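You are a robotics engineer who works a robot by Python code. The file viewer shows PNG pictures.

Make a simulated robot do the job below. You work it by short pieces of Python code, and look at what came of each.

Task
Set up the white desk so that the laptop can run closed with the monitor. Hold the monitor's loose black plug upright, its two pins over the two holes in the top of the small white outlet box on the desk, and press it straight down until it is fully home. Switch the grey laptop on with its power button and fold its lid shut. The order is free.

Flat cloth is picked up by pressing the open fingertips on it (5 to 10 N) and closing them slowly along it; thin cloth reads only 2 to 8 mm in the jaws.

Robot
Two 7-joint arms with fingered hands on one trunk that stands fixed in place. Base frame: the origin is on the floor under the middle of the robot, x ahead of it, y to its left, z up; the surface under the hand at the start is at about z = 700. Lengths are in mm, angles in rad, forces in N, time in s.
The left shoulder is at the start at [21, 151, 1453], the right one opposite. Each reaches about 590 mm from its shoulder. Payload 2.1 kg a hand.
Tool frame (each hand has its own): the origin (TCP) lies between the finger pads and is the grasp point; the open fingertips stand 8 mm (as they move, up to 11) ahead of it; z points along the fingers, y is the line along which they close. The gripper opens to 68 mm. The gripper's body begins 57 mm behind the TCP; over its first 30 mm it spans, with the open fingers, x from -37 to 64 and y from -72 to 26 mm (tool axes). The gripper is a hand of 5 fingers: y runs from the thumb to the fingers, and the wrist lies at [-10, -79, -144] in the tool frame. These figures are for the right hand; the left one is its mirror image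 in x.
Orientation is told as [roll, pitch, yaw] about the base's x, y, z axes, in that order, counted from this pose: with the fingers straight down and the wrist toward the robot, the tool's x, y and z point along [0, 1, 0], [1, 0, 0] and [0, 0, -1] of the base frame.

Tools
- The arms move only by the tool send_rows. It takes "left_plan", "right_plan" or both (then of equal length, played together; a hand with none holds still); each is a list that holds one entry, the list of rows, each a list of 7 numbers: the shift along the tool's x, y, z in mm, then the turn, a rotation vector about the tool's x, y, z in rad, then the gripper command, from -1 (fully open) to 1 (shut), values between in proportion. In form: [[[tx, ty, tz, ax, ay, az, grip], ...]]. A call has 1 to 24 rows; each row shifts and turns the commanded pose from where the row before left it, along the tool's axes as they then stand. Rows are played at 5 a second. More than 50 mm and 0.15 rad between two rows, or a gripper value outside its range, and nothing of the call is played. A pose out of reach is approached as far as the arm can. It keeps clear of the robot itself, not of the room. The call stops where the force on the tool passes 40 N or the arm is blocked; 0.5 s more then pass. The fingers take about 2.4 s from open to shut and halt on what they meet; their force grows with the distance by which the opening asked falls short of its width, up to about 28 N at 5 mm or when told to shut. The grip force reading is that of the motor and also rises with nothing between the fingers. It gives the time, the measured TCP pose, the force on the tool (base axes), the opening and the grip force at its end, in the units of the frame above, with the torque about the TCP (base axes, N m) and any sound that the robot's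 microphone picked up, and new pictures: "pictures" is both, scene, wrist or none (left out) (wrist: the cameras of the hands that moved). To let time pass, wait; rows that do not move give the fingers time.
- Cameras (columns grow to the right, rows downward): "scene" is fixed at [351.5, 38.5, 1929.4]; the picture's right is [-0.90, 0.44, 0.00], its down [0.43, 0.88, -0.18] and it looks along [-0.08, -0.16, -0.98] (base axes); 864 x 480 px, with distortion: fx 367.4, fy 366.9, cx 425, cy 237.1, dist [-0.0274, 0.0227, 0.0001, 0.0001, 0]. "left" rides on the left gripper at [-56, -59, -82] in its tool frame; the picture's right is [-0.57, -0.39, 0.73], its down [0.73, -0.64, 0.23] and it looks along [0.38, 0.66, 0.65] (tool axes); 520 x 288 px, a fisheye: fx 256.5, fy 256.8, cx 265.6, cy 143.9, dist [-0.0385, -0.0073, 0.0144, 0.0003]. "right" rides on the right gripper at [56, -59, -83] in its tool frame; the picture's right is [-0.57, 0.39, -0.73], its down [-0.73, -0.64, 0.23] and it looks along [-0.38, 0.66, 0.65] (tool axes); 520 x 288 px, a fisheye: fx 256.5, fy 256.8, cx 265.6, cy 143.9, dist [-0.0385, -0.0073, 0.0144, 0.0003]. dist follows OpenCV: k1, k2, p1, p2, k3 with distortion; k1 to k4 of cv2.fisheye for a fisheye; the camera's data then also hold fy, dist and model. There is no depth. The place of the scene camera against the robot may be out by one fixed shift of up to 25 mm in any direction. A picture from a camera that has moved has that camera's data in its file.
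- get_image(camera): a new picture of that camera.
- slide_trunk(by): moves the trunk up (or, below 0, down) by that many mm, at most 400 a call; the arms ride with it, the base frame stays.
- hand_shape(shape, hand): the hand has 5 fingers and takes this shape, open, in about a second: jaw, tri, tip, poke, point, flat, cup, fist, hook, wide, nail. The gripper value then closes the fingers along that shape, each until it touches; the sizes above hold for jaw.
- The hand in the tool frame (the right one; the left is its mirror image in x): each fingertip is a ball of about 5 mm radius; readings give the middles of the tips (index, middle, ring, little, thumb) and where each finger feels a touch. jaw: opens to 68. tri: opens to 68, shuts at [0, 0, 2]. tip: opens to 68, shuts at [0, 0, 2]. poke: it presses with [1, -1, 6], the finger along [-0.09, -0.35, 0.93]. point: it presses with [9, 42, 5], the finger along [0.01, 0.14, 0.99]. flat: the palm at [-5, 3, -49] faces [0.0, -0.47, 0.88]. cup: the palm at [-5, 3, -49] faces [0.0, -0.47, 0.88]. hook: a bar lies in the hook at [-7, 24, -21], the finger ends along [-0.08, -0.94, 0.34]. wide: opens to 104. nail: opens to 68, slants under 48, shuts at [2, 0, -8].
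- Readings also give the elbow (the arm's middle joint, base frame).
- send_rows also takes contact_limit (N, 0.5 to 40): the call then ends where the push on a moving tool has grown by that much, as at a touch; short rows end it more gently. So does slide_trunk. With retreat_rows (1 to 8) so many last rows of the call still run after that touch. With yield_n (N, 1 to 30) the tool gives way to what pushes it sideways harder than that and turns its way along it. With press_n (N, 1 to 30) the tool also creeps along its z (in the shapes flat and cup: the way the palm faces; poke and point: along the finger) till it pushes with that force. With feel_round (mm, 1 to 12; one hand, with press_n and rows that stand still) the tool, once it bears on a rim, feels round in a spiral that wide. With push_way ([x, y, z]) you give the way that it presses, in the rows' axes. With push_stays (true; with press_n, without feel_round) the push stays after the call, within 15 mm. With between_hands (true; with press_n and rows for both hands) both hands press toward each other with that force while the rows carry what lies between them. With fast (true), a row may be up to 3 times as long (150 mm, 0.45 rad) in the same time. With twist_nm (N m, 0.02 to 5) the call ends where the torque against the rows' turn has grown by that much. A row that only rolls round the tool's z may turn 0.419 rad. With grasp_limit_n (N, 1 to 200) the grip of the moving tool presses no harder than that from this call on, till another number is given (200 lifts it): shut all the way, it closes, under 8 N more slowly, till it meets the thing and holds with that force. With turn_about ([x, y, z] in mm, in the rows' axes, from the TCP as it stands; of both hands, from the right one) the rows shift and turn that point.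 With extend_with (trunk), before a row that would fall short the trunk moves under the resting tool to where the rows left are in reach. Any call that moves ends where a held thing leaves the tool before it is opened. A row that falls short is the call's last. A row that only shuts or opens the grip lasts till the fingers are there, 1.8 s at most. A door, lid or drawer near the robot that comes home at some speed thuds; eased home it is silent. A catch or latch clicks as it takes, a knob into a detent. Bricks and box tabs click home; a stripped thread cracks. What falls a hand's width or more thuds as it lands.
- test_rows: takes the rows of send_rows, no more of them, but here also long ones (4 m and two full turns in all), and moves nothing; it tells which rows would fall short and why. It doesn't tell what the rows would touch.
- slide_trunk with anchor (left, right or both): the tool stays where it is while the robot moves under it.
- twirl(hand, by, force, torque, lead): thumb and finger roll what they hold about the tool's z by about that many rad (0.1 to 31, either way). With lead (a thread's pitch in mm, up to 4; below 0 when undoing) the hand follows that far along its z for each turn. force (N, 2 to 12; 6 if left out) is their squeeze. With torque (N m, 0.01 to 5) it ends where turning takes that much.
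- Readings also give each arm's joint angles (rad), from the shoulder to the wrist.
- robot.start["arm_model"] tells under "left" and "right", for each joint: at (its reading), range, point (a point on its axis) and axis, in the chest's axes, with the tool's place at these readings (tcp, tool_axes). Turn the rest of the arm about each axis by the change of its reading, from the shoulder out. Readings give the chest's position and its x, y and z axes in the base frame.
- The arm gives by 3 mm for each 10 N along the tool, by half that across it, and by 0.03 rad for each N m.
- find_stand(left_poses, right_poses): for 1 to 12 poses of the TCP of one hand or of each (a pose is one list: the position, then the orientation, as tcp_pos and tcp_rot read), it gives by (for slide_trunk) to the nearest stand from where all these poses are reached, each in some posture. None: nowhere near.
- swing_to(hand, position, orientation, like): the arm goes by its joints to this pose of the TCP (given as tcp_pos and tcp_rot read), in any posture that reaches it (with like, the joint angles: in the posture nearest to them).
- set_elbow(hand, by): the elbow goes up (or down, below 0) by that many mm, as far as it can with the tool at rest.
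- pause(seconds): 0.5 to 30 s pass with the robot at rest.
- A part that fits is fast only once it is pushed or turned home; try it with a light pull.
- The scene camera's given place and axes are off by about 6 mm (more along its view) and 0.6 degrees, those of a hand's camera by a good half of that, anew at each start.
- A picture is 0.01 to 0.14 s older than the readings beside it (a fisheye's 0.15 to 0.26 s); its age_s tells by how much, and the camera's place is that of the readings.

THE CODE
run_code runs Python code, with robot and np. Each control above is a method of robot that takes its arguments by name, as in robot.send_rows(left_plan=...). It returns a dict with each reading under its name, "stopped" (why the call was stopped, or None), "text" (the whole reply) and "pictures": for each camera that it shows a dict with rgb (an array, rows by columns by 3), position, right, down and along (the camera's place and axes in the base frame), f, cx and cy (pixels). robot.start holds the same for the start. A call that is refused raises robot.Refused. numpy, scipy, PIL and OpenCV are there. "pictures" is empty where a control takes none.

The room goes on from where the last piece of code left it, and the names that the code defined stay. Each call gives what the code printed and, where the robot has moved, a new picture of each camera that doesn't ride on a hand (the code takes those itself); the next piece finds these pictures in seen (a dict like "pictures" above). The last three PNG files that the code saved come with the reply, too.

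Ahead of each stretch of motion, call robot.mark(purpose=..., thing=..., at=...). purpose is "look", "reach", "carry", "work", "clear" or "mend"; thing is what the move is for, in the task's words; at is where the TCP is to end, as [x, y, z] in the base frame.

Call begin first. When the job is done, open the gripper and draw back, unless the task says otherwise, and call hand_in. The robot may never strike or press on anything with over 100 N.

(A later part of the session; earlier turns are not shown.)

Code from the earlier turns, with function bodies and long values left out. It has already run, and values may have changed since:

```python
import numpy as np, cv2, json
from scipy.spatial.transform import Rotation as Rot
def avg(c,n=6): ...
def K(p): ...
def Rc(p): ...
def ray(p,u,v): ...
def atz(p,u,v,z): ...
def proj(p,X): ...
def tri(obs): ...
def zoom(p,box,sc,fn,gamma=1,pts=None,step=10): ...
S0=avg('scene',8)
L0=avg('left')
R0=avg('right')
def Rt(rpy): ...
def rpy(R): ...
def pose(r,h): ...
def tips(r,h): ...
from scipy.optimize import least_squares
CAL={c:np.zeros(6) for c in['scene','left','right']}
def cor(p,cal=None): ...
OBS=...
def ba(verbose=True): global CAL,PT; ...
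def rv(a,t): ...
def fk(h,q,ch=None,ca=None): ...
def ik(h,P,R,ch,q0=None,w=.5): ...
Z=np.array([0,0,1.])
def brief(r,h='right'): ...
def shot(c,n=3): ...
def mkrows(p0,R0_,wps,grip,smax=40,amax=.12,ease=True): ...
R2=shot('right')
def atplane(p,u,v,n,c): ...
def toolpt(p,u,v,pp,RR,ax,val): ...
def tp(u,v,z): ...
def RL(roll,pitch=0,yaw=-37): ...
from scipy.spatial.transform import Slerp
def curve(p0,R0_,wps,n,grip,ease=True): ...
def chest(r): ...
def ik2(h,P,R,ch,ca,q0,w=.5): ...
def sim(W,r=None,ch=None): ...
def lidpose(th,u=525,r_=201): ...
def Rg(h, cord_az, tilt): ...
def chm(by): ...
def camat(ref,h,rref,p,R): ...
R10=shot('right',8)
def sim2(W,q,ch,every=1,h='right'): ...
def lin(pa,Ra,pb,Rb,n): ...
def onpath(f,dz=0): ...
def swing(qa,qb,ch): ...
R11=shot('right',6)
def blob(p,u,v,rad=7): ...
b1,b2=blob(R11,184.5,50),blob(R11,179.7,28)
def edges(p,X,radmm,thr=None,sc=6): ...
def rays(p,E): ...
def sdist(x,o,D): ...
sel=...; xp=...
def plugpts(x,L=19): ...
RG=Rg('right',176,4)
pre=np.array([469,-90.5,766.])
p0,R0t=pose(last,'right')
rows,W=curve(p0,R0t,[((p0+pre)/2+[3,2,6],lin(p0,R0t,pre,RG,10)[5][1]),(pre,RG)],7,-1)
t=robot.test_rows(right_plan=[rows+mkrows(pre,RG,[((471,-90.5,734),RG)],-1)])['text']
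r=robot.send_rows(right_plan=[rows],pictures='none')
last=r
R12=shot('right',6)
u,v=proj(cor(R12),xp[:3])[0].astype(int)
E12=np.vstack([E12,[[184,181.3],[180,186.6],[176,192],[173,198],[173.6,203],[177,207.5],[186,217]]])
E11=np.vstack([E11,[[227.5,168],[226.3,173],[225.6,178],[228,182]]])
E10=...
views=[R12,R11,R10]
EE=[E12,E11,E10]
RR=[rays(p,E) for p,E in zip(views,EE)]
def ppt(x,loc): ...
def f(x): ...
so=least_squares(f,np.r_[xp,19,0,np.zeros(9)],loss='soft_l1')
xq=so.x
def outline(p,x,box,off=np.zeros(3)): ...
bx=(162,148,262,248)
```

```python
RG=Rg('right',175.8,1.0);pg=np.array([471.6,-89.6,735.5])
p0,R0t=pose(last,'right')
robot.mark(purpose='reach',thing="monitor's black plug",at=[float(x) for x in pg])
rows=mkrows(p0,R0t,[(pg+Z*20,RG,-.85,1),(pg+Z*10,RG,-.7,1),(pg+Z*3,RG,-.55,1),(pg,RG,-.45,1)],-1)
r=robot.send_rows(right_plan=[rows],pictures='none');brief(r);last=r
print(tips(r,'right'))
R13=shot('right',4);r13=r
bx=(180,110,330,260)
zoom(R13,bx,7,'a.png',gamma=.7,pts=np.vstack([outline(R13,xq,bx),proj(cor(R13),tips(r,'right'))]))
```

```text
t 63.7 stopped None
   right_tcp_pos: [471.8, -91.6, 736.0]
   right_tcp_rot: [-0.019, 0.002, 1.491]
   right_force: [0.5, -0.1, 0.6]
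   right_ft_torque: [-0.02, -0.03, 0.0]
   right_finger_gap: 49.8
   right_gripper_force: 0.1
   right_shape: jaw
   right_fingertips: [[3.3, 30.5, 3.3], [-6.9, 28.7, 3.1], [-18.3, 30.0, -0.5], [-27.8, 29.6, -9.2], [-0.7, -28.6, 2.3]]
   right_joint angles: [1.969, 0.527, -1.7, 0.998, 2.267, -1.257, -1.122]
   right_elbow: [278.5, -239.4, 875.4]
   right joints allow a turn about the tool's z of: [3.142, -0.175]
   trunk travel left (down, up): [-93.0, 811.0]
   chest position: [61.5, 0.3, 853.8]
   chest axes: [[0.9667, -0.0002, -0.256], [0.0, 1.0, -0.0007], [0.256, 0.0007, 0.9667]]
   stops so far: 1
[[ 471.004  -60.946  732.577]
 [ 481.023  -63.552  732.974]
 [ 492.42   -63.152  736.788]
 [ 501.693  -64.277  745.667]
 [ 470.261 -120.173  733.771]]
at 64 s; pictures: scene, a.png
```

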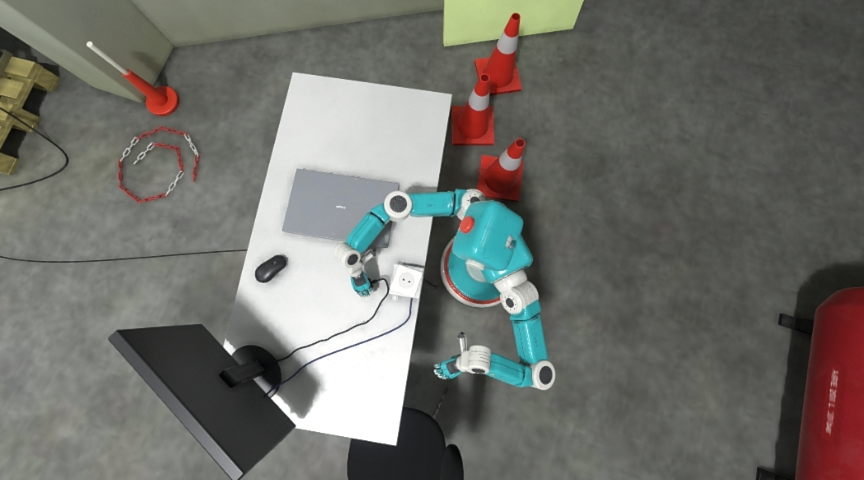

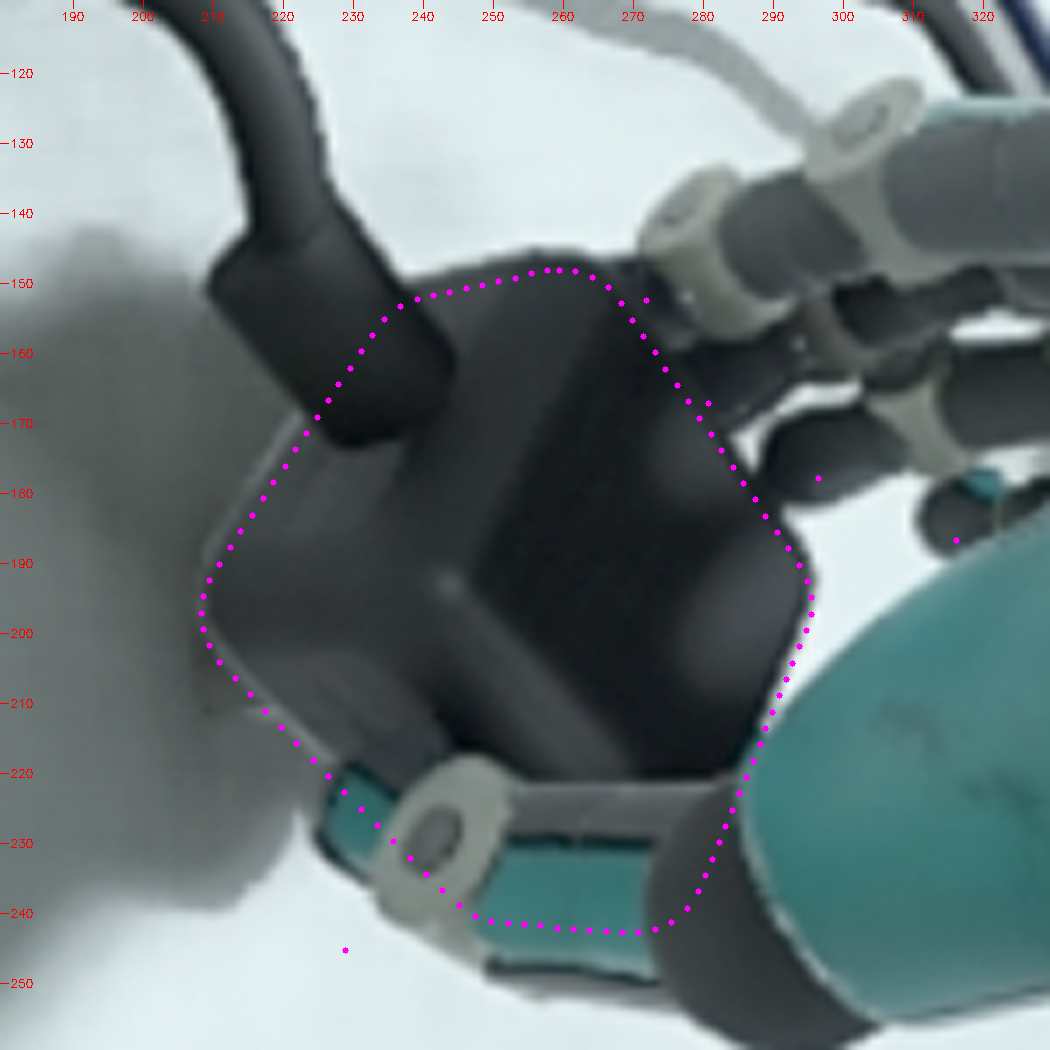

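```python
r=robot.send_rows(right_plan=[[[0.5,2.2,0.3,0,0,0,-.3],[0,0,0,0,0,0,1],[0,0,0,0,0,0,1]]],pictures='none');brief(r);last=r
print(tips(r,'right'))
R14=shot('right',4);r14=r
zoom(R14,bx,7,'a.png',gamma=.6,pts=np.vstack([outline(R14,xq,bx),proj(cor(R14),tips(r,'right'))]))
```

```text
t 65.4 stopped None
   right_tcp_pos: [469.5, -88.1, 734.2]
   right_tcp_rot: [-0.019, 0.002, 1.492]
   right_force: [-0.2, -0.6, 0.2]
   right_mean force: [-0.28, -0.02, -0.17]
   right_ft_torque: [0.0, 0.0, 0.06]
   right_finger_gap: 24.0
   right_gripper_force: 28.4
   right_shape: jaw
   right_fingertips: [[0.9, 20.6, 1.7], [-7.5, 20.4, 2.4], [-18.4, 18.8, 0.0], [-29.1, 16.2, -8.1], [2.2, -19.2, 2.0]]
   right_touch: [[2.3, 19.3, 1.9], [-7.4, 17.9, 1.2], [-19.0, 16.3, 0.0], [-26.1, 14.2, -6.6], [2.2, -17.2, 1.5]]
   right_joint angles: [1.967, 0.524, -1.698, 1.005, 2.264, -1.25, -1.114]
   right_elbow: [277.4, -237.1, 876.3]
   right joints allow a turn about the tool's z of: [3.142, -0.349]
   trunk travel left (down, up): [-93.0, 811.0]
   chest position: [61.5, 0.3, 853.8]
   chest axes: [[0.9667, -0.0002, -0.256], [0.0, 1.0, -0.0007], [0.256, 0.0006, 0.9667]]
   stops so far: 1
[[ 470.256  -67.499  732.442]
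 [ 478.626  -68.362  731.902]
 [ 489.319  -70.806  734.512]
 [ 499.628  -74.211  742.819]
 [ 465.833 -107.074  732.197]]
at 65 s; pictures: scene, a.png
```

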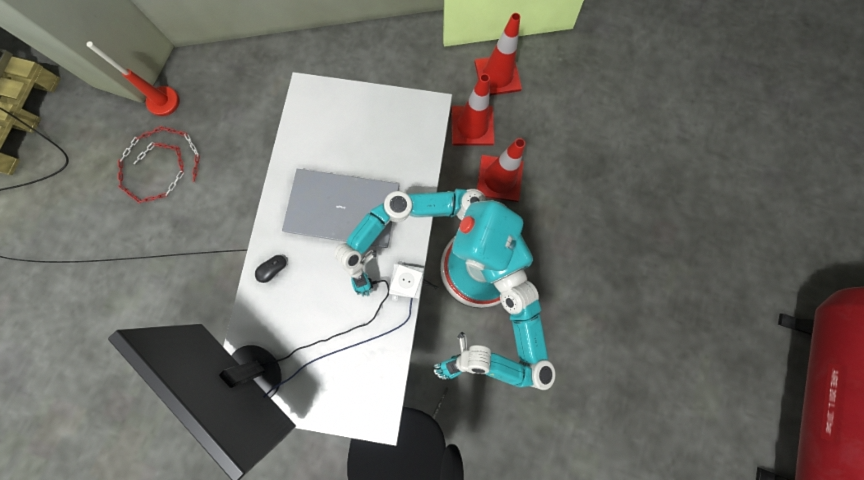

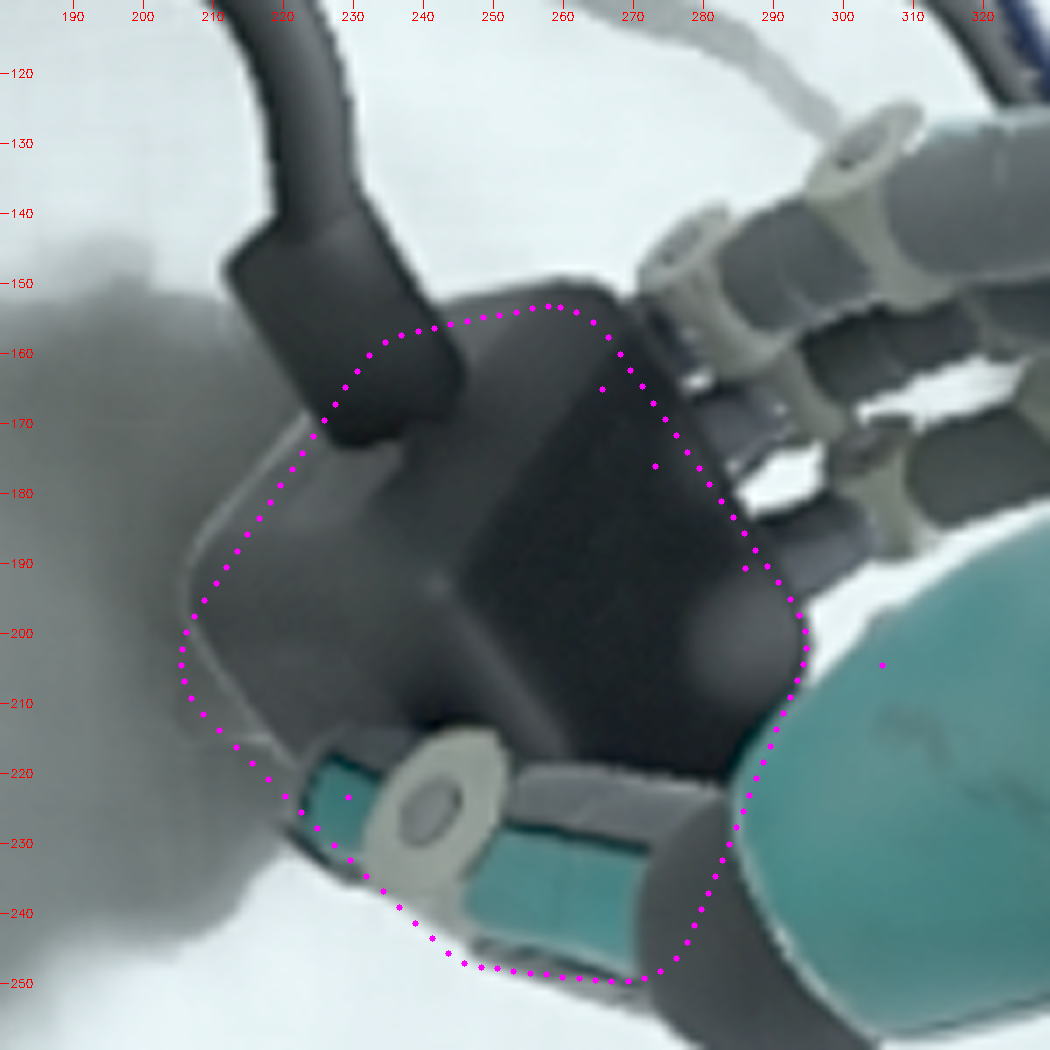

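```python
OUT=(PT['h1']+PT['h2'])/2;print(OUT)
p0,R0t=pose(last,'right')
RI=Rg('right',51.5,5);ph=OUT+[0,0,34+30]
# smooth lift, then turn and carry
n=22;W=[]
for i in range(1,n+1):
    t=i/n;a=np.clip((i-2)/(n-2),0,1);a=0.75*a+0.25*(3*a*a-2*a**3);zz=1-(1-min(1,i/11))**2 if i>1 else .08
    P_=p0+(ph-p0)*[a,a,zz];W.append((P_,Slerp([0,1],Rot.from_matrix([R0t,RI]))(a).as_matrix(),1,1))
rows=mkrows(p0,R0t,W,1);print(np.linalg.norm(np.array(rows)[:,3:6],axis=1).max())
sim2(W+lin(ph,RI,ph-Z*50,RI,2),last['right_joint angles'],chest(last),3)
t=robot.test_rows(right_plan=[rows+mkrows(ph,RI,[(ph-Z*52,RI)],1)])['text'];print(t)
print(proj(cor(camat(R14,'right',last,ph,RI)),[PT['h1'],PT['h2']]))
assert t.startswith('every')
robot.mark(purpose='carry',thing="monitor's black plug",at=[float(x) for x in OUT+Z*34])
r=robot.send_rows(right_plan=[rows],pictures='none');brief(r);last=r
R15=shot('right',8);r15=r
zoom(R15,(0,0,520,288),3,'b.png',step=20,pts=proj(cor(R15),[PT['h1'],PT['h2']]))
zoom(R15,(150,110,320,260),7,'a.png',gamma=.7,pts=proj(cor(R15),[PT['h1'],PT['h2']]))
```

```text
[351.592 -43.824 741.505]
0.12161804681762024
[470. -88. 740.] [ 1.97  0.51 -1.7   0.98  2.27 -1.26 -1.12] 0.0 el [ 279. -235.  876.] U 363 wr [ 471. -167.  884.]
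[460. -84. 777.] [ 2.11  0.6  -1.73  1.19  2.22 -1.17 -0.81] 0.0 el [ 266. -252.  900.] U 362 wr [ 447. -162.  921.]
[443. -78. 796.] [ 2.28  0.69 -1.85  1.51  2.04 -0.99 -0.27] 0.0 el [ 246. -270.  925.] U 356 wr [ 406. -146.  941.]
[424. -71. 805.] [ 2.47  0.69 -1.99  1.76  1.79 -0.93  0.38] 0.0 el [ 230. -271.  952.] U 344 wr [ 365. -120.  951.]
[404. -63. 806.] [ 2.61  0.61 -2.08  1.93  1.6  -1.02  1.01] 0.0 el [ 222. -256.  977.] U 329 wr [331. -87. 951.]
[384. -56. 806.] [ 2.7   0.46 -2.1   2.    1.6  -1.2   1.49] 0.0 el [ 220. -227.  999.] U 310 wr [308. -51. 951.]
[367. -49. 806.] [ 2.75  0.31 -2.11  1.98  1.72 -1.35  1.82] 0.0 el [ 218. -195. 1013.] U 290 wr [295. -18. 950.]
[352. -44. 806.] [ 2.77  0.18 -2.11  1.92  1.87 -1.47  2.06] 0.0 el [ 217. -168. 1019.] U 274 wr [291.   8. 950.]
[352. -44. 756.] [ 2.67  0.13 -2.18  2.    1.76 -1.37  2.22] 0.0 el [ 235. -158. 1003.] U 283 wr [291.   8. 900.]
every row is in reach
right fingertips at the last pose, as now bent (base frame): [[368.0, -55.0, 753.0], [362.0, -62.0, 754.0], [355.0, -70.0, 757.0], [347.0, -76.0, 766.0], [338.0, -30.0, 753.0]]
[[190.495 188.042]
 [173.713 206.613]]
t 70.2 stopped None
   right_tcp_pos: [352.7, -43.1, 806.9]
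   right_tcp_rot: [-0.087, -0.001, -0.67]
   right_force: [-0.2, 0.9, -1.3]
   right_ft_torque: [0.02, 0.01, 0.03]
   right_finger_gap: 22.6
   right_gripper_force: 27.8
   right_shape: jaw
   right_fingertips: [[2.7, 20.1, 3.0], [-7.8, 18.6, 1.8], [-18.4, 18.8, 0.0], [-29.0, 15.3, -7.9], [0.9, -20.3, 2.0]]
   right_touch: [[2.8, 18.3, 2.9], [-8.4, 16.7, 2.1], [-18.0, 17.7, 0.8], [-26.3, 15.2, -5.6], [1.0, -17.8, 1.3]]
   right_joint angles: [2.66, 0.25, -1.967, 1.922, 1.785, -1.621, 2.091]
   right_elbow: [230.4, -184.7, 1005.3]
   right joints allow a turn about the tool's z of: [1.571, -3.665]
   trunk travel left (down, up): [-93.0, 811.0]
   chest position: [60.9, 1.1, 853.6]
   chest axes: [[0.9667, -0.0004, -0.2559], [0.0, 1.0, -0.0016], [0.2559, 0.0015, 0.9667]]
   stops so far: 1
at 70 s; pictures: scene, b.png, a.png
```

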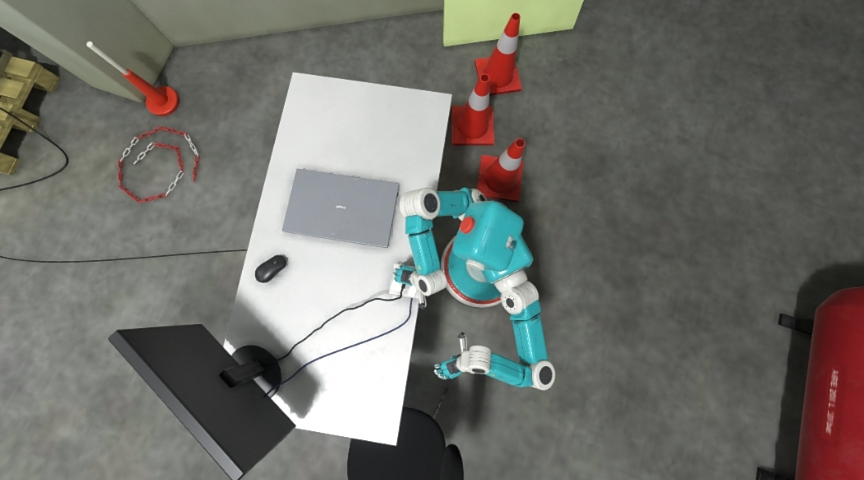

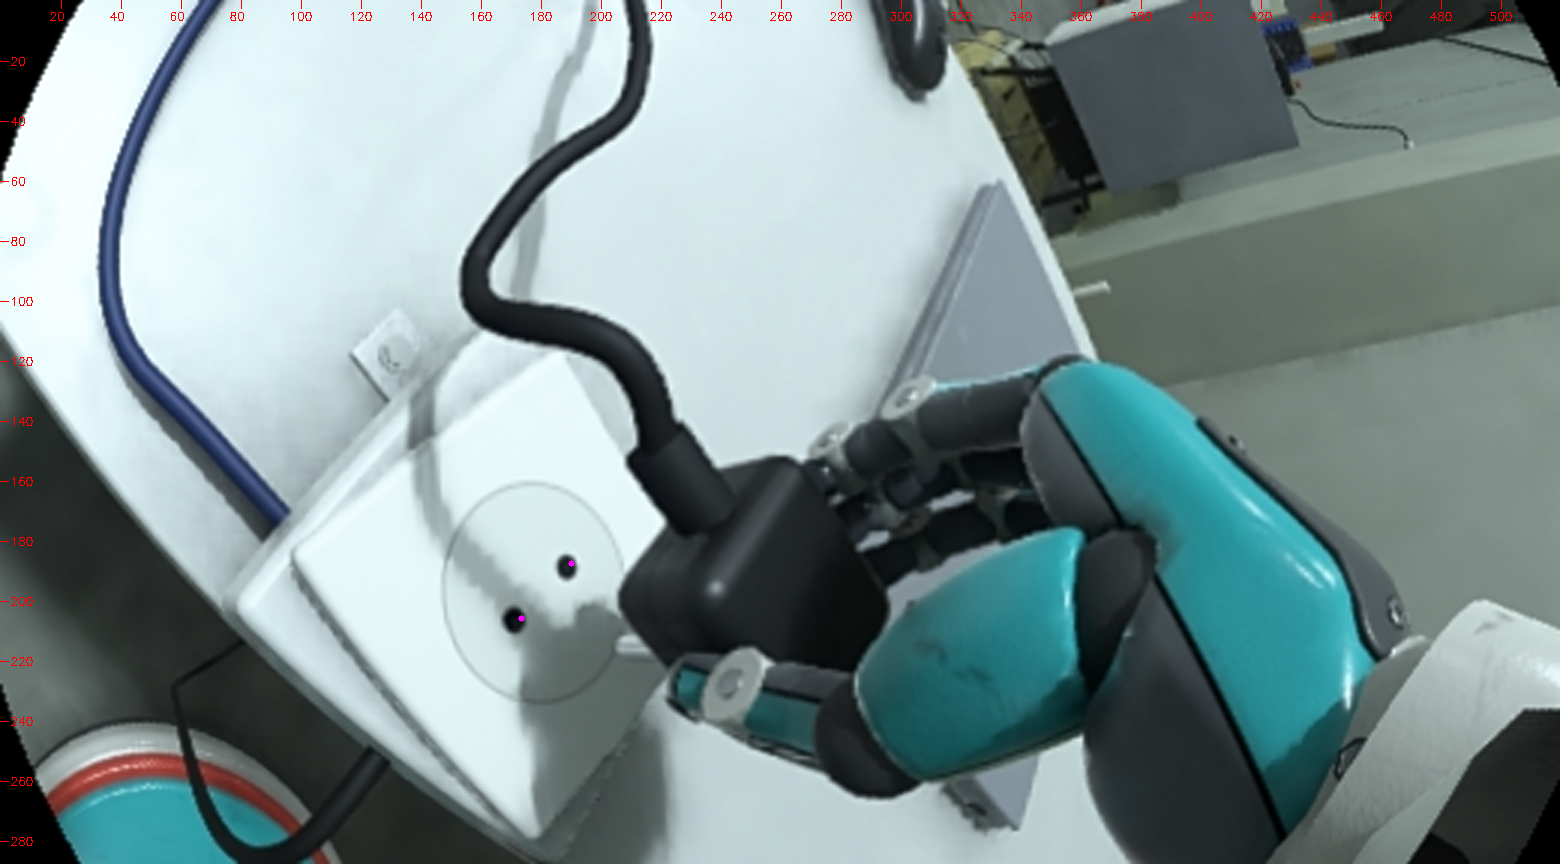

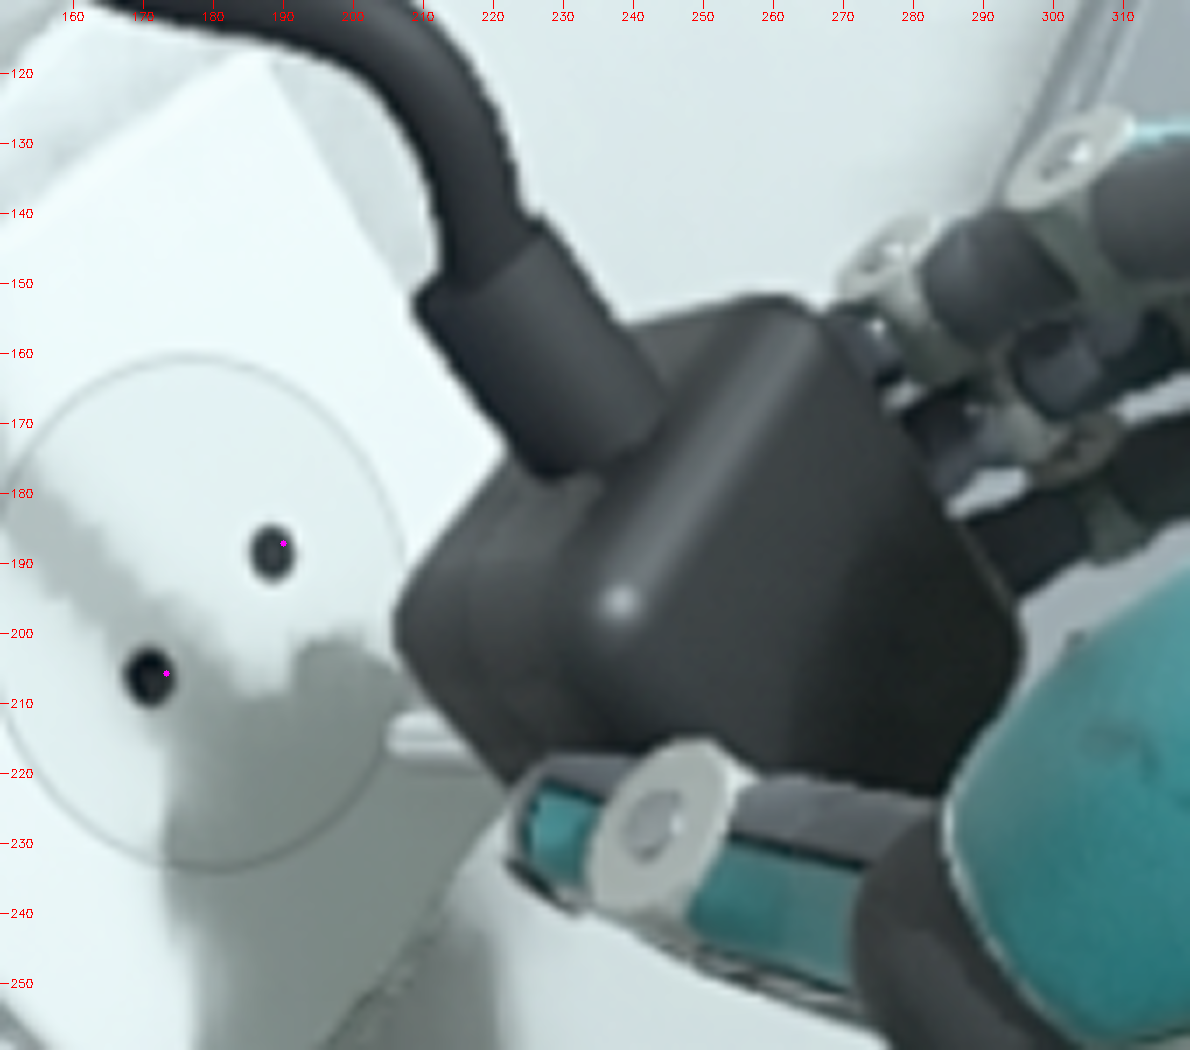

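```python
hb1,hb2=(188.4,188.5),(170.8,206.2)
OBS['h1']+=[(R15,*hb1)];OBS['h2']+=[(R15,*hb2)]
ba(False);print(CAL)
for n in ['dc','plugtop','h1','h2']: print(n,PT[n],[tuple((proj(cor(o[0]),PT[n])[0]-o[1:3]).round(1).tolist()) for o in OBS[n]])
def axdist(x,o,D,loc,dirn):
    R=Rot.from_euler('xyz',x[3:6],degrees=True).as_matrix();a=x[:3]+R@loc;n=np.cross(D,R@dirn);n/=np.linalg.norm(n,axis=1)[:,None];return np.abs(n@(a-o))
RR=[rays(p,E) for p,E in zip(views,EE)]
SR12=rays(R12,[(173,162),(179.5,170.5),(186,179),(189.5,151.5),(194,156.7),(199,162.5)])
def f2(y):
    x=y[:21];return np.r_[f(x),(axdist(x,SR12[0]+x[12:15],SR12[1],np.array([0,0,y[21]]),np.array([1.,0,0]))-y[22])/.3]
so=least_squares(f2,np.r_[xq,0,4.6],loss='soft_l1');xq=so.x[:21];zc,rs=so.x[21:];print(so.x)
E15=edges(R15,np.array(r15['right_tcp_pos']),34,thr=135)
m=((E15[:,0]>204)&(E15[:,0]<222.5)&(E15[:,1]>176)&(E15[:,1]<221))|((E15[:,0]>240)&(E15[:,0]<265)&(E15[:,1]>149)&(E15[:,1]<158))
E15b=np.vstack([E15[m],[[295.8,200],[295.9,204],[294.6,209],[293,194],[290,189],[286.5,183.5],[283,178],[279,172],[275,165.5],[271,159.7]]])
SR15=rays(R15,[(208.7,154),(215.3,164.4),(222,174.5),(228,142),(233,148.7),(238.3,156)]);PN15=rays(R15,[(208,211.6),(208,217.8),(212,218),(216,218.4),(212,211.3)])
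r15r=rays(R15,E15b);p15,R15t=pose(r15,'right')
def g(y):
    x=np.r_[y,xq[6:12]]
    res=list(sdist(x,*r15r)/.5)+list((axdist(x,*SR15,np.array([0,0,zc]),np.array([1.,0,0]))-rs)/.3)
    res+=list((proj(cor(R15),ppt(x,[xq[11],-9.5,-x[8]-x[10]+2]))[0]-[207.4,214.8])/.4)
    res.append(((y[:3]-p15)@R15t[:,1]-0.2)/.7)
    return np.array(res)
so=least_squares(g,np.r_[p15-Z*3,0,0,-135],loss='soft_l1');yq=so.x;print(yq,np.abs(so.fun).mean(),np.sqrt(np.diag(np.linalg.inv(so.jac.T@so.jac))))
x15=np.r_[yq,xq[6:12]];pins=ppt(x15,[[xq[11],9.5,-xq[8]-xq[10]],[xq[11],-9.5,-xq[8]-xq[10]]]);print(pins,(yq[:3]-p15)@R15t)
H=np.array([atz(cor(R15),*h,PT['h1'][2]) for h in(hb1,hb2)]);print(H,np.linalg.norm(H[0]-H[1]),np.degrees(np.arctan2(*(H[0]-H[1])[1::-1])))
for pr_ in[[(97,184),(186,117)],[(97,184),(178,279)]]:
    a,b=[atz(cor(R15),*h,741) for h in pr_];print(np.degrees(np.arctan2(*(b-a)[1::-1])))
bx=(190,125,310,250)
zoom(R15,bx,9,'a.png',gamma=.7,pts=np.vstack([outline(R15,x15,bx),proj(cor(R15),pins)]))
```

```text
{'scene': array([24.695, 13.863,  9.942,  4.226, -1.118, -1.94 ]), 'left': array([ 1.95 ,  1.008,  1.278, -6.725,  5.882,  5.396]), 'right': array([-0.436, -2.837, -8.931,  4.986,  0.572, -0.056])}
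dc [595.449 394.041 701.425] [(-0.1, -0.4), (-0.1, -0.1), (-0.2, 0.4), (0.1, 0.5), (-0.0, -0.2)]
plugtop [474.514 -89.13  741.686] [(0.0, -0.1), (0.3, -0.5), (0.2, 0.1), (0.1, 0.3), (-0.3, -0.3), (0.1, -0.3), (-0.0, 0.2)]
h1 [358.034 -49.606 741.154] [(0.4, 0.1), (-0.1, -0.3), (0.1, 0.1), (-0.4, -1.1), (-0.1, 0.7), (-0.1, -0.3), (0.3, -0.4)]
h2 [344.831 -35.884 740.979] [(0.5, 0.1), (0.0, -0.4), (0.1, -0.0), (-0.4, -1.3), (0.1, 0.9), (0.3, -0.1)]
[473.636 -89.392 731.892  -0.735   3.903  -4.169  19.518  17.591  11.35    5.146  19.143  -0.479   0.122   0.25   -0.504   0.478  -0.373  -0.001  -0.286
   0.298   0.103 150.289  76.226]
[ 348.541  -47.466  803.365    4.82    -5.217 -129.813] 0.9728053370880367 [0.168 0.51  0.579 0.41  1.623 0.745]
[[356.363 -56.868 773.857]
 [341.727 -44.857 772.267]] [-5.675 -0.553  4.043]
[[357.774 -49.364 741.154]
 [344.765 -35.542 741.154]] 18.981476410371734 -46.73597688086217
-47.177940961698376
-136.25718221082195
at 70 s; pictures: a.png
```

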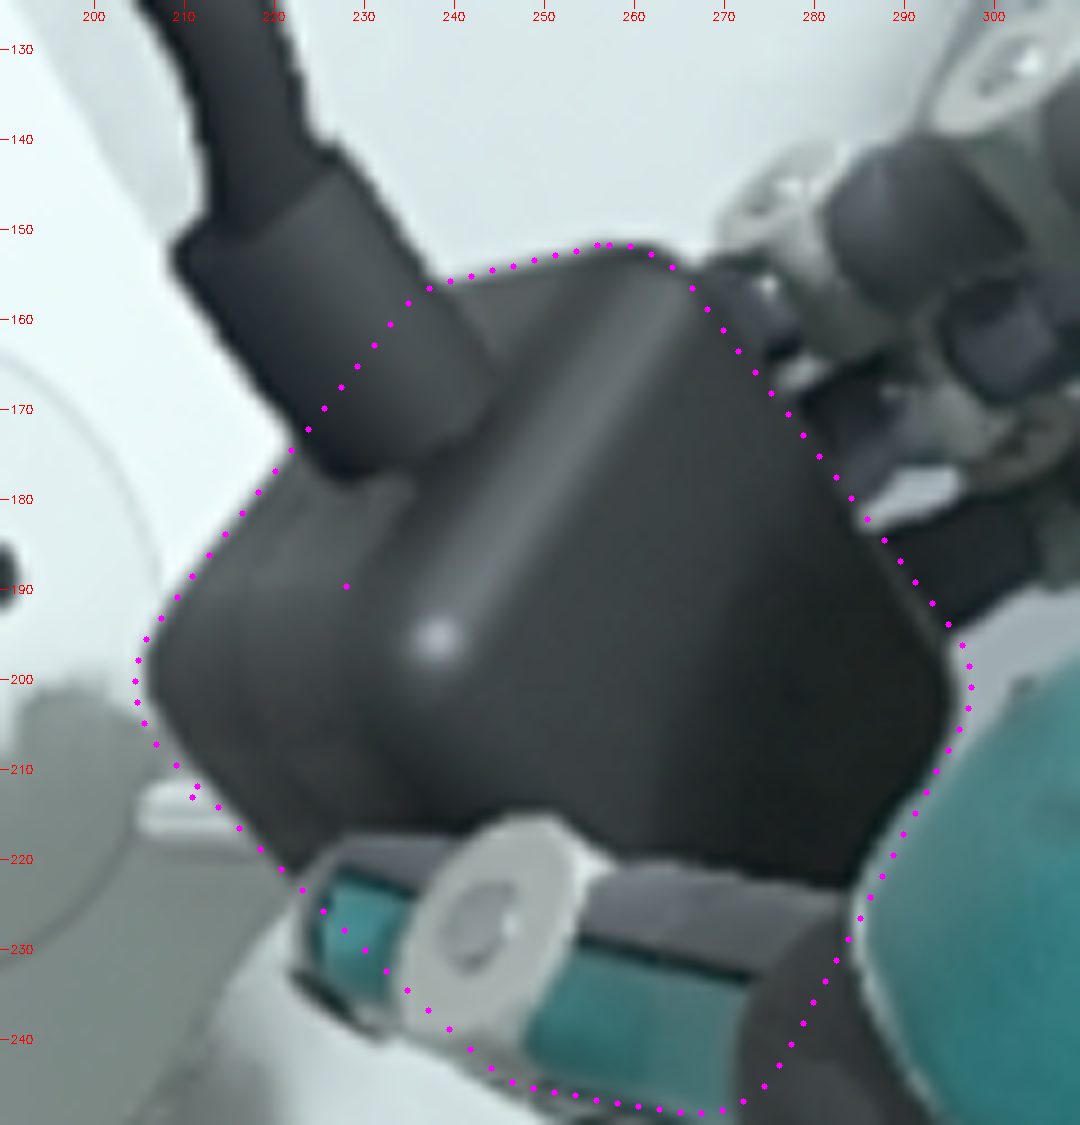

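```python
def axs(x,o,D,loc,dirn):
    R=Rot.from_euler('xyz',x[3:6],degrees=True).as_matrix();a=x[:3]+R@loc;n=np.cross(D,R@dirn);n/=np.linalg.norm(n,axis=1)[:,None];return n@(a-o)
ex=np.array([1.,0,0])
v=axs(xq,*SR12,np.zeros(3),ex);print(v);SG=np.sign(v-v.mean())
def f2(y):
    x=y[:21];return np.r_[f(x),(axs(x,SR12[0]+x[12:15],SR12[1],np.array([0,0,y[21]]),ex)-SG*y[22])/.3]
so=least_squares(f2,np.r_[xq,0,4.6],loss='soft_l1');xq=so.x[:21];zc,rs=so.x[21:];print(so.x,so.fun[-6:])
def g(y):
    x=np.r_[y,xq[6:12]]
    res=list(sdist(x,*r15r)/.5)+list((axs(x,*SR15,np.array([0,0,zc]),ex)-SG*rs)/.3)
    res+=list((proj(cor(R15),ppt(x,[xq[11],-9.5,-x[8]-x[10]+2]))[0]-[207.4,214.8])/.4)
    res.append(((y[:3]-p15)@R15t[:,1]-0.2)/.7)
    return np.array(res)
y0=least_squares(g,np.r_[p15-Z*3,0,0,-135]).x;print(y0)
so=least_squares(g,y0,loss='soft_l1');yq=so.x;print(yq,np.abs(so.fun).mean(),so.fun[-9:],np.sqrt(np.diag(np.linalg.inv(so.jac.T@so.jac))))
x15=np.r_[yq,xq[6:12]];pins=ppt(x15,[[xq[11],9.5,-xq[8]-xq[10]],[xq[11],-9.5,-xq[8]-xq[10]]]);print(pins,(yq[:3]-p15)@R15t)
zoom(R15,bx,9,'a.png',gamma=.7,pts=np.vstack([outline(R15,x15,bx),proj(cor(R15),pins)]))
```

```text
[-4.245 -4.363 -4.545  6.21   6.47   6.735]
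[473.633 -89.395 731.895  -0.739   3.888  -4.167  19.512  17.588  11.343   5.133  19.147  -0.49    0.121   0.249  -0.508   0.478  -0.373  -0.001  -0.285
   0.299   0.105   1.981   5.33 ] [ 0.454  0.064 -0.534 -0.835  0.013  0.88 ]
[ 347.791  -44.745  806.021   -0.297   -0.012 -130.922]
[ 347.993  -45.3    805.51    -0.473   -0.619 -131.458] 0.5367883025316079 [ 1.669  0.512 -0.432 -1.046 -0.517 -0.146  0.624  0.152 -3.607] [0.137 0.381 0.414 0.543 0.56  0.516]
[[355.03  -51.303 774.939]
 [340.792 -38.723 775.095]] [-4.509 -2.325  1.787]
at 70 s; pictures: a.png
```

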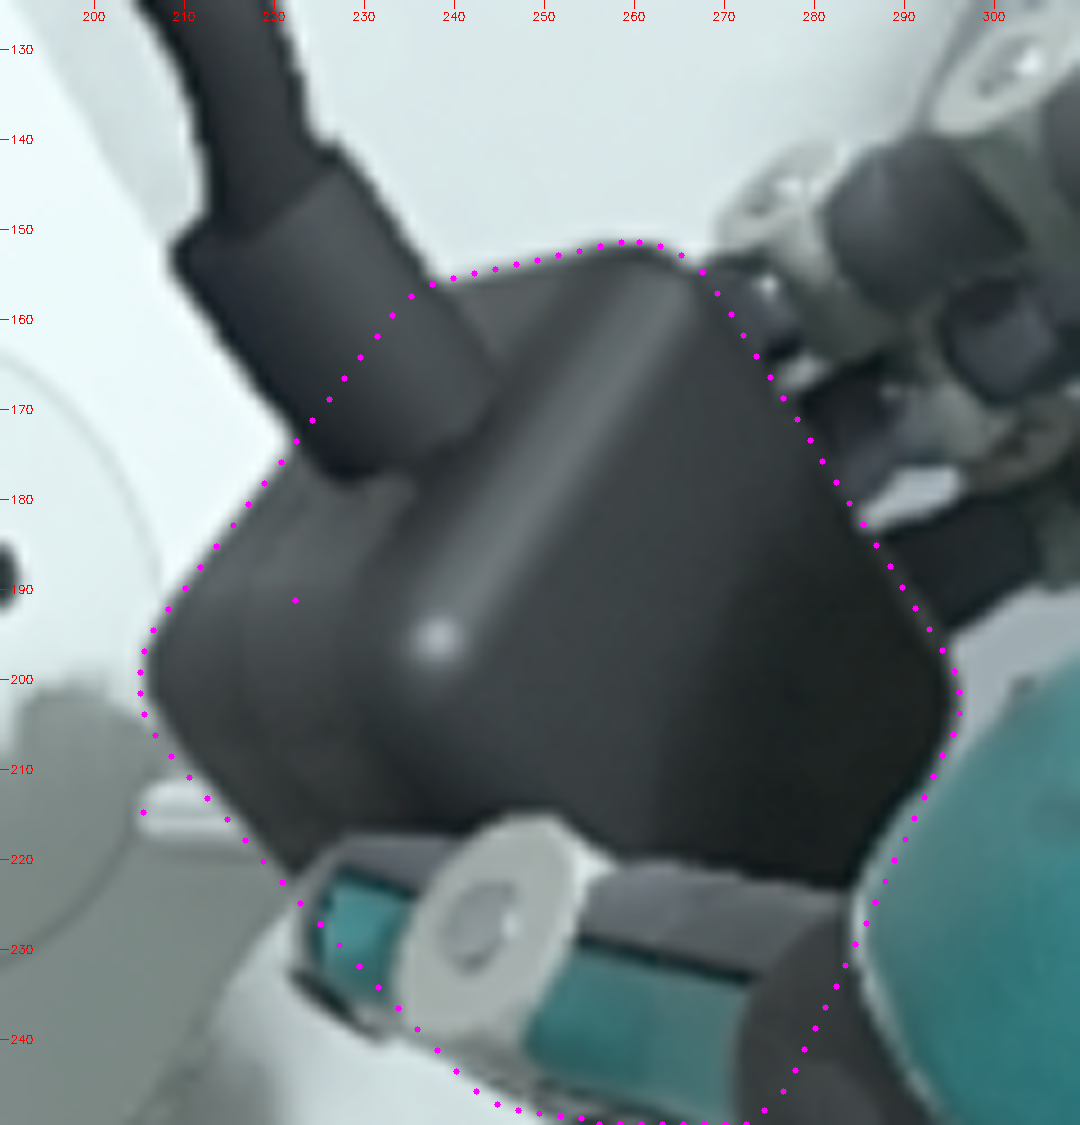

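```python
pm=pins.mean(0)+[0,-.8,-.9];hm=H.mean(0)
Rp=Rot.from_euler('xyz',yq[3:]*[.7,.7,1],degrees=True).as_matrix();dR=Rot.from_euler('z',-136.6,degrees=True).as_matrix()@Rp.T
def tcp_for(h): return hm+Z*h+dR@(p15-pm)
RI2=dR@R15t
rows=mkrows(p15,R15t,[(tcp_for(14),RI2,1,3),(tcp_for(4),RI2,1,3)],1)
r=robot.send_rows(right_plan=[rows],pictures='none');brief(r);last=r
R16=shot('right',8);r16=r;p16,R16t=pose(r,'right')
pins16=p16+((pins+[0,-.8,-.9]-p15)@R15t)@R16t.T;print(pins16,H)
zoom(R16,(165,140,305,260),8,'a.png',gamma=.8,pts=np.vstack([proj(cor(R16),pins16),proj(cor(R16),H)]))
zoom(R16,(180,195,230,235),22,'b.png',gamma=1,step=5)
```

```text
t 71.9 stopped None
   right_tcp_pos: [355.9, -39.5, 778.4]
   right_tcp_rot: [-0.085, -0.007, -0.76]
   right_force: [-0.2, 0.5, -0.4]
   right_ft_torque: [-0.03, 0.0, 0.01]
   right_finger_gap: 22.6
   right_gripper_force: 27.9
   right_shape: jaw
   right_fingertips: [[3.2, 19.1, 2.3], [-8.0, 19.7, 3.5], [-18.2, 20.4, 0.1], [-29.0, 15.3, -7.9], [-3.0, -19.7, 2.3]]
   right_touch: [[3.4, 18.0, 3.3], [-8.2, 18.5, 2.0], [-19.2, 18.4, 1.0], [-26.0, 14.7, -6.1], [-2.8, -17.8, 1.8]]
   right_joint angles: [2.553, 0.204, -1.977, 1.911, 1.735, -1.644, 2.236]
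   right_elbow: [245.3, -173.8, 988.1]
   right joints allow a turn about the tool's z of: [1.571, -4.538]
   trunk travel left (down, up): [-93.0, 811.0]
   chest position: [60.5, 0.5, 853.0]
   chest axes: [[0.9666, -0.0004, -0.2565], [0.0, 1.0, -0.0015], [0.2565, 0.0014, 0.9666]]
   stops so far: 1
[[357.599 -48.764 745.573]
 [344.549 -34.955 745.618]] [[357.774 -49.364 741.154]
 [344.765 -35.542 741.154]]
at 72 s; pictures: scene, a.png, b.png
```

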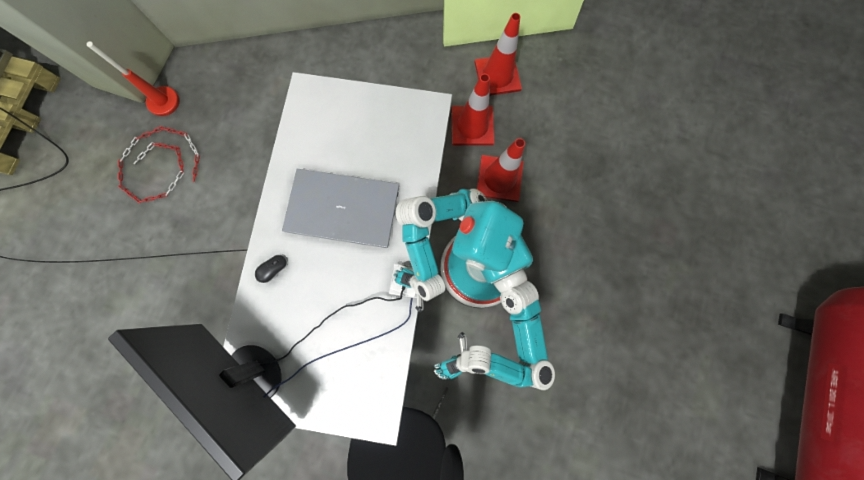

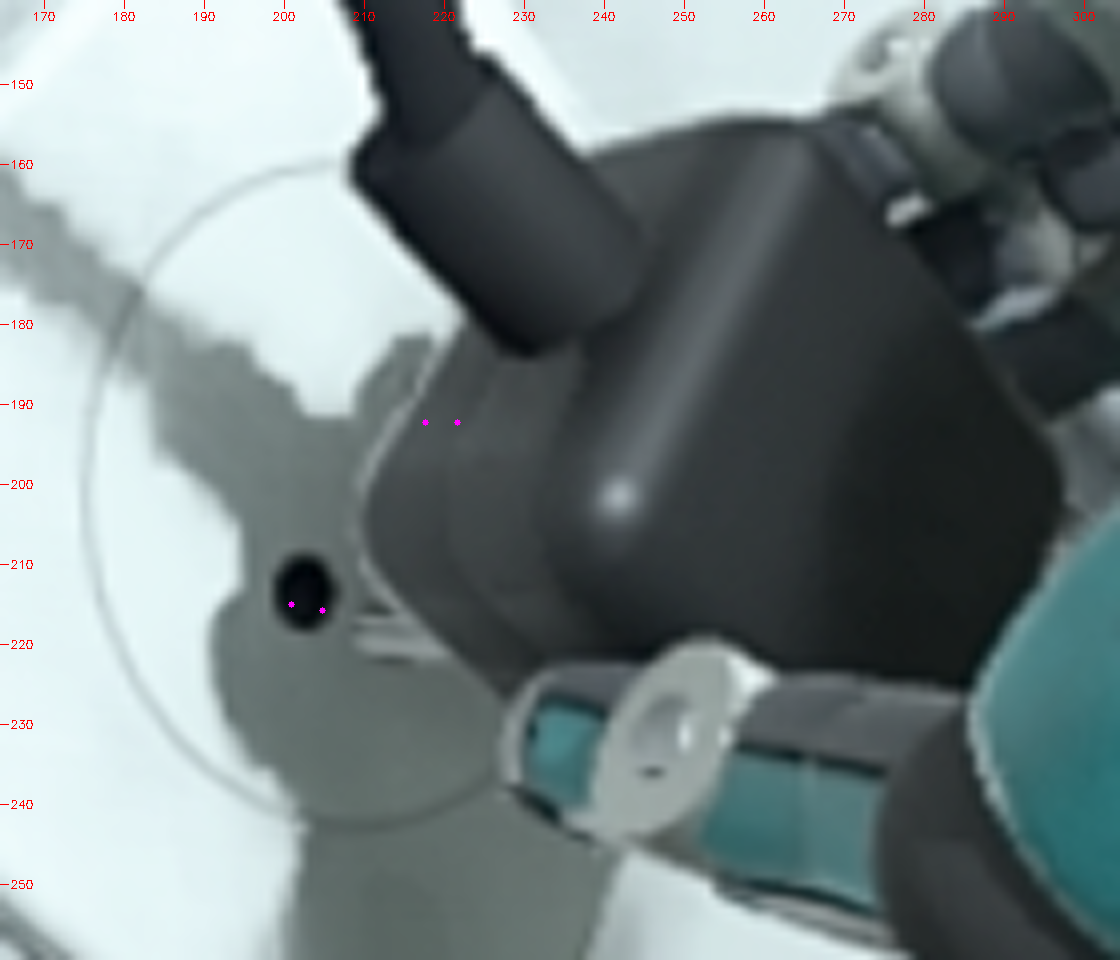

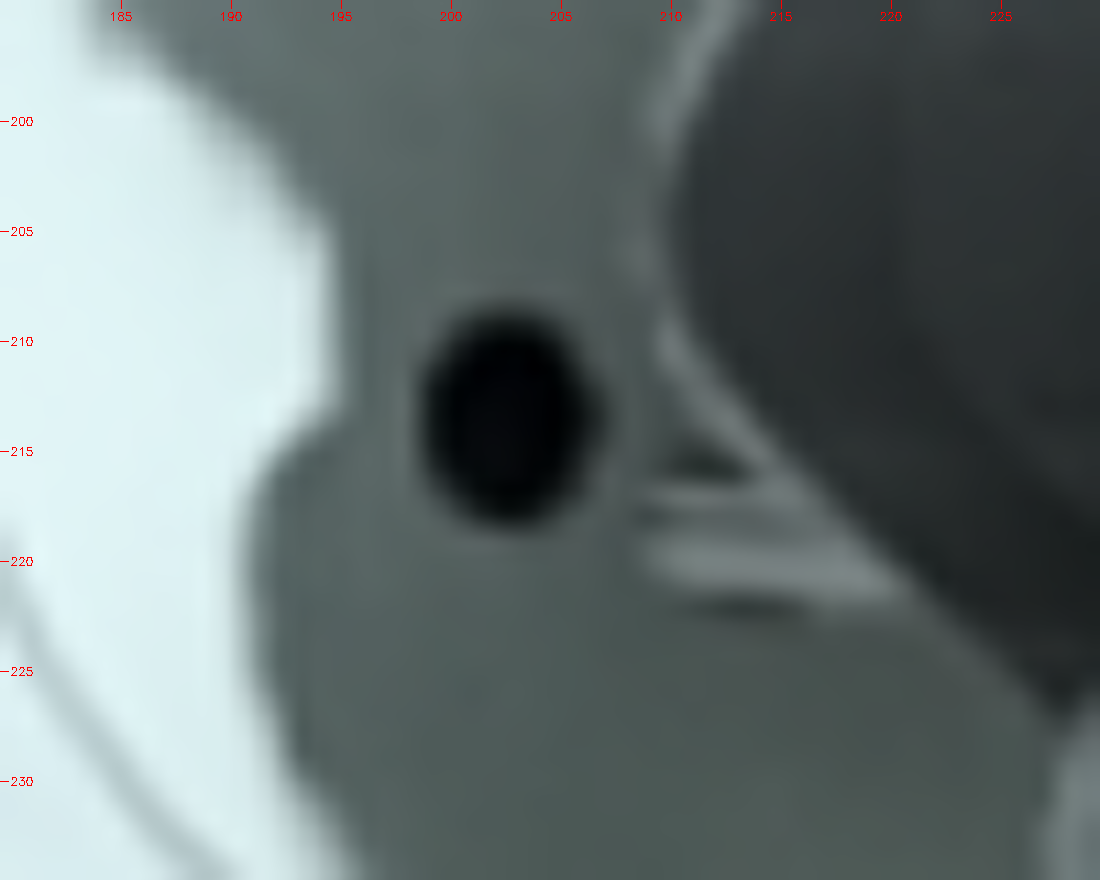

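```python
def fitplug(p,r,sil,sr,pin,y0):
    rr=rays(p,sil);SR=rays(p,sr);pp,Rr_=pose(r,'right')
    def g(y):
        x=np.r_[y,xq[6:9]-.25,xq[9:12]]
        res=list(sdist(x,*rr)/.5)+list((axs(x,*SR,np.array([0,0,zc]),ex)-SG*rs)/.3)
        if pin is not None: res+=list((proj(cor(p),ppt(x,[xq[11],-9.5,-xq[8]-x[10]+2]))[0]-pin)/.4)
        res.append(((y[:3]-pp)@Rr_[:,1]+1.3)/.4)
        return np.array(res)
    so=least_squares(g,y0);y=so.x;x=np.r_[y,xq[6:12]]
    pins=ppt(x,[[xq[11],9.5,-xq[8]-xq[10]],[xq[11],-9.5,-xq[8]-xq[10]]])
    print('pose',y,'res',np.abs(so.fun).mean(),'in tool',(y[:3]-pp)@Rr_,'\n',pins);return x,pins
R16b=shot('right',8)
print(np.abs(R16b['rgb'].astype(float)-R16['rgb'])[140:260,190:310].mean())
sil=[(239,158.5),(244,156.8),(250,155),(256,153.9),(261,154),(265,154.8),(222,180.5),(218.5,186.5),(214.5,192.7),(211.2,199),(209.8,205),(210.8,210),(214,214.3),(219,219.5),(224,224),(227,226.8),(297.3,202),(296.3,197),(293.5,192.5),(289.5,186),(286,180.7),(280,172.8),(275,166.5),(296.5,206)]
sr=[(208.5,161.8),(216,170.3),(223,178),(227,147.5),(232,152.8),(237,158.3)]
x16,pins16=fitplug(R16,r16,sil,sr,(211,218.6),np.r_[p16-Z*3,0,0,-135])
h2n=atz(cor(R16),202.6,213.5,H[1][2]);print(h2n,H[1])
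zoom(R16b,bx,9,'a.png',gamma=.7,pts=np.vstack([outline(R16,x16,bx),proj(cor(R16),pins16)]))
```

```text
1.5198148148148147
pose [ 350.922  -43.026  777.77    -1.943   -1.379 -131.803] res 0.35252621136579193 in tool [-5.911 -1.183  1.128] 
 [[357.062 -48.853 746.972]
 [342.917 -36.184 747.616]]
[345.593 -36.825 741.154] [344.765 -35.542 741.154]
at 72 s; pictures: a.png
```

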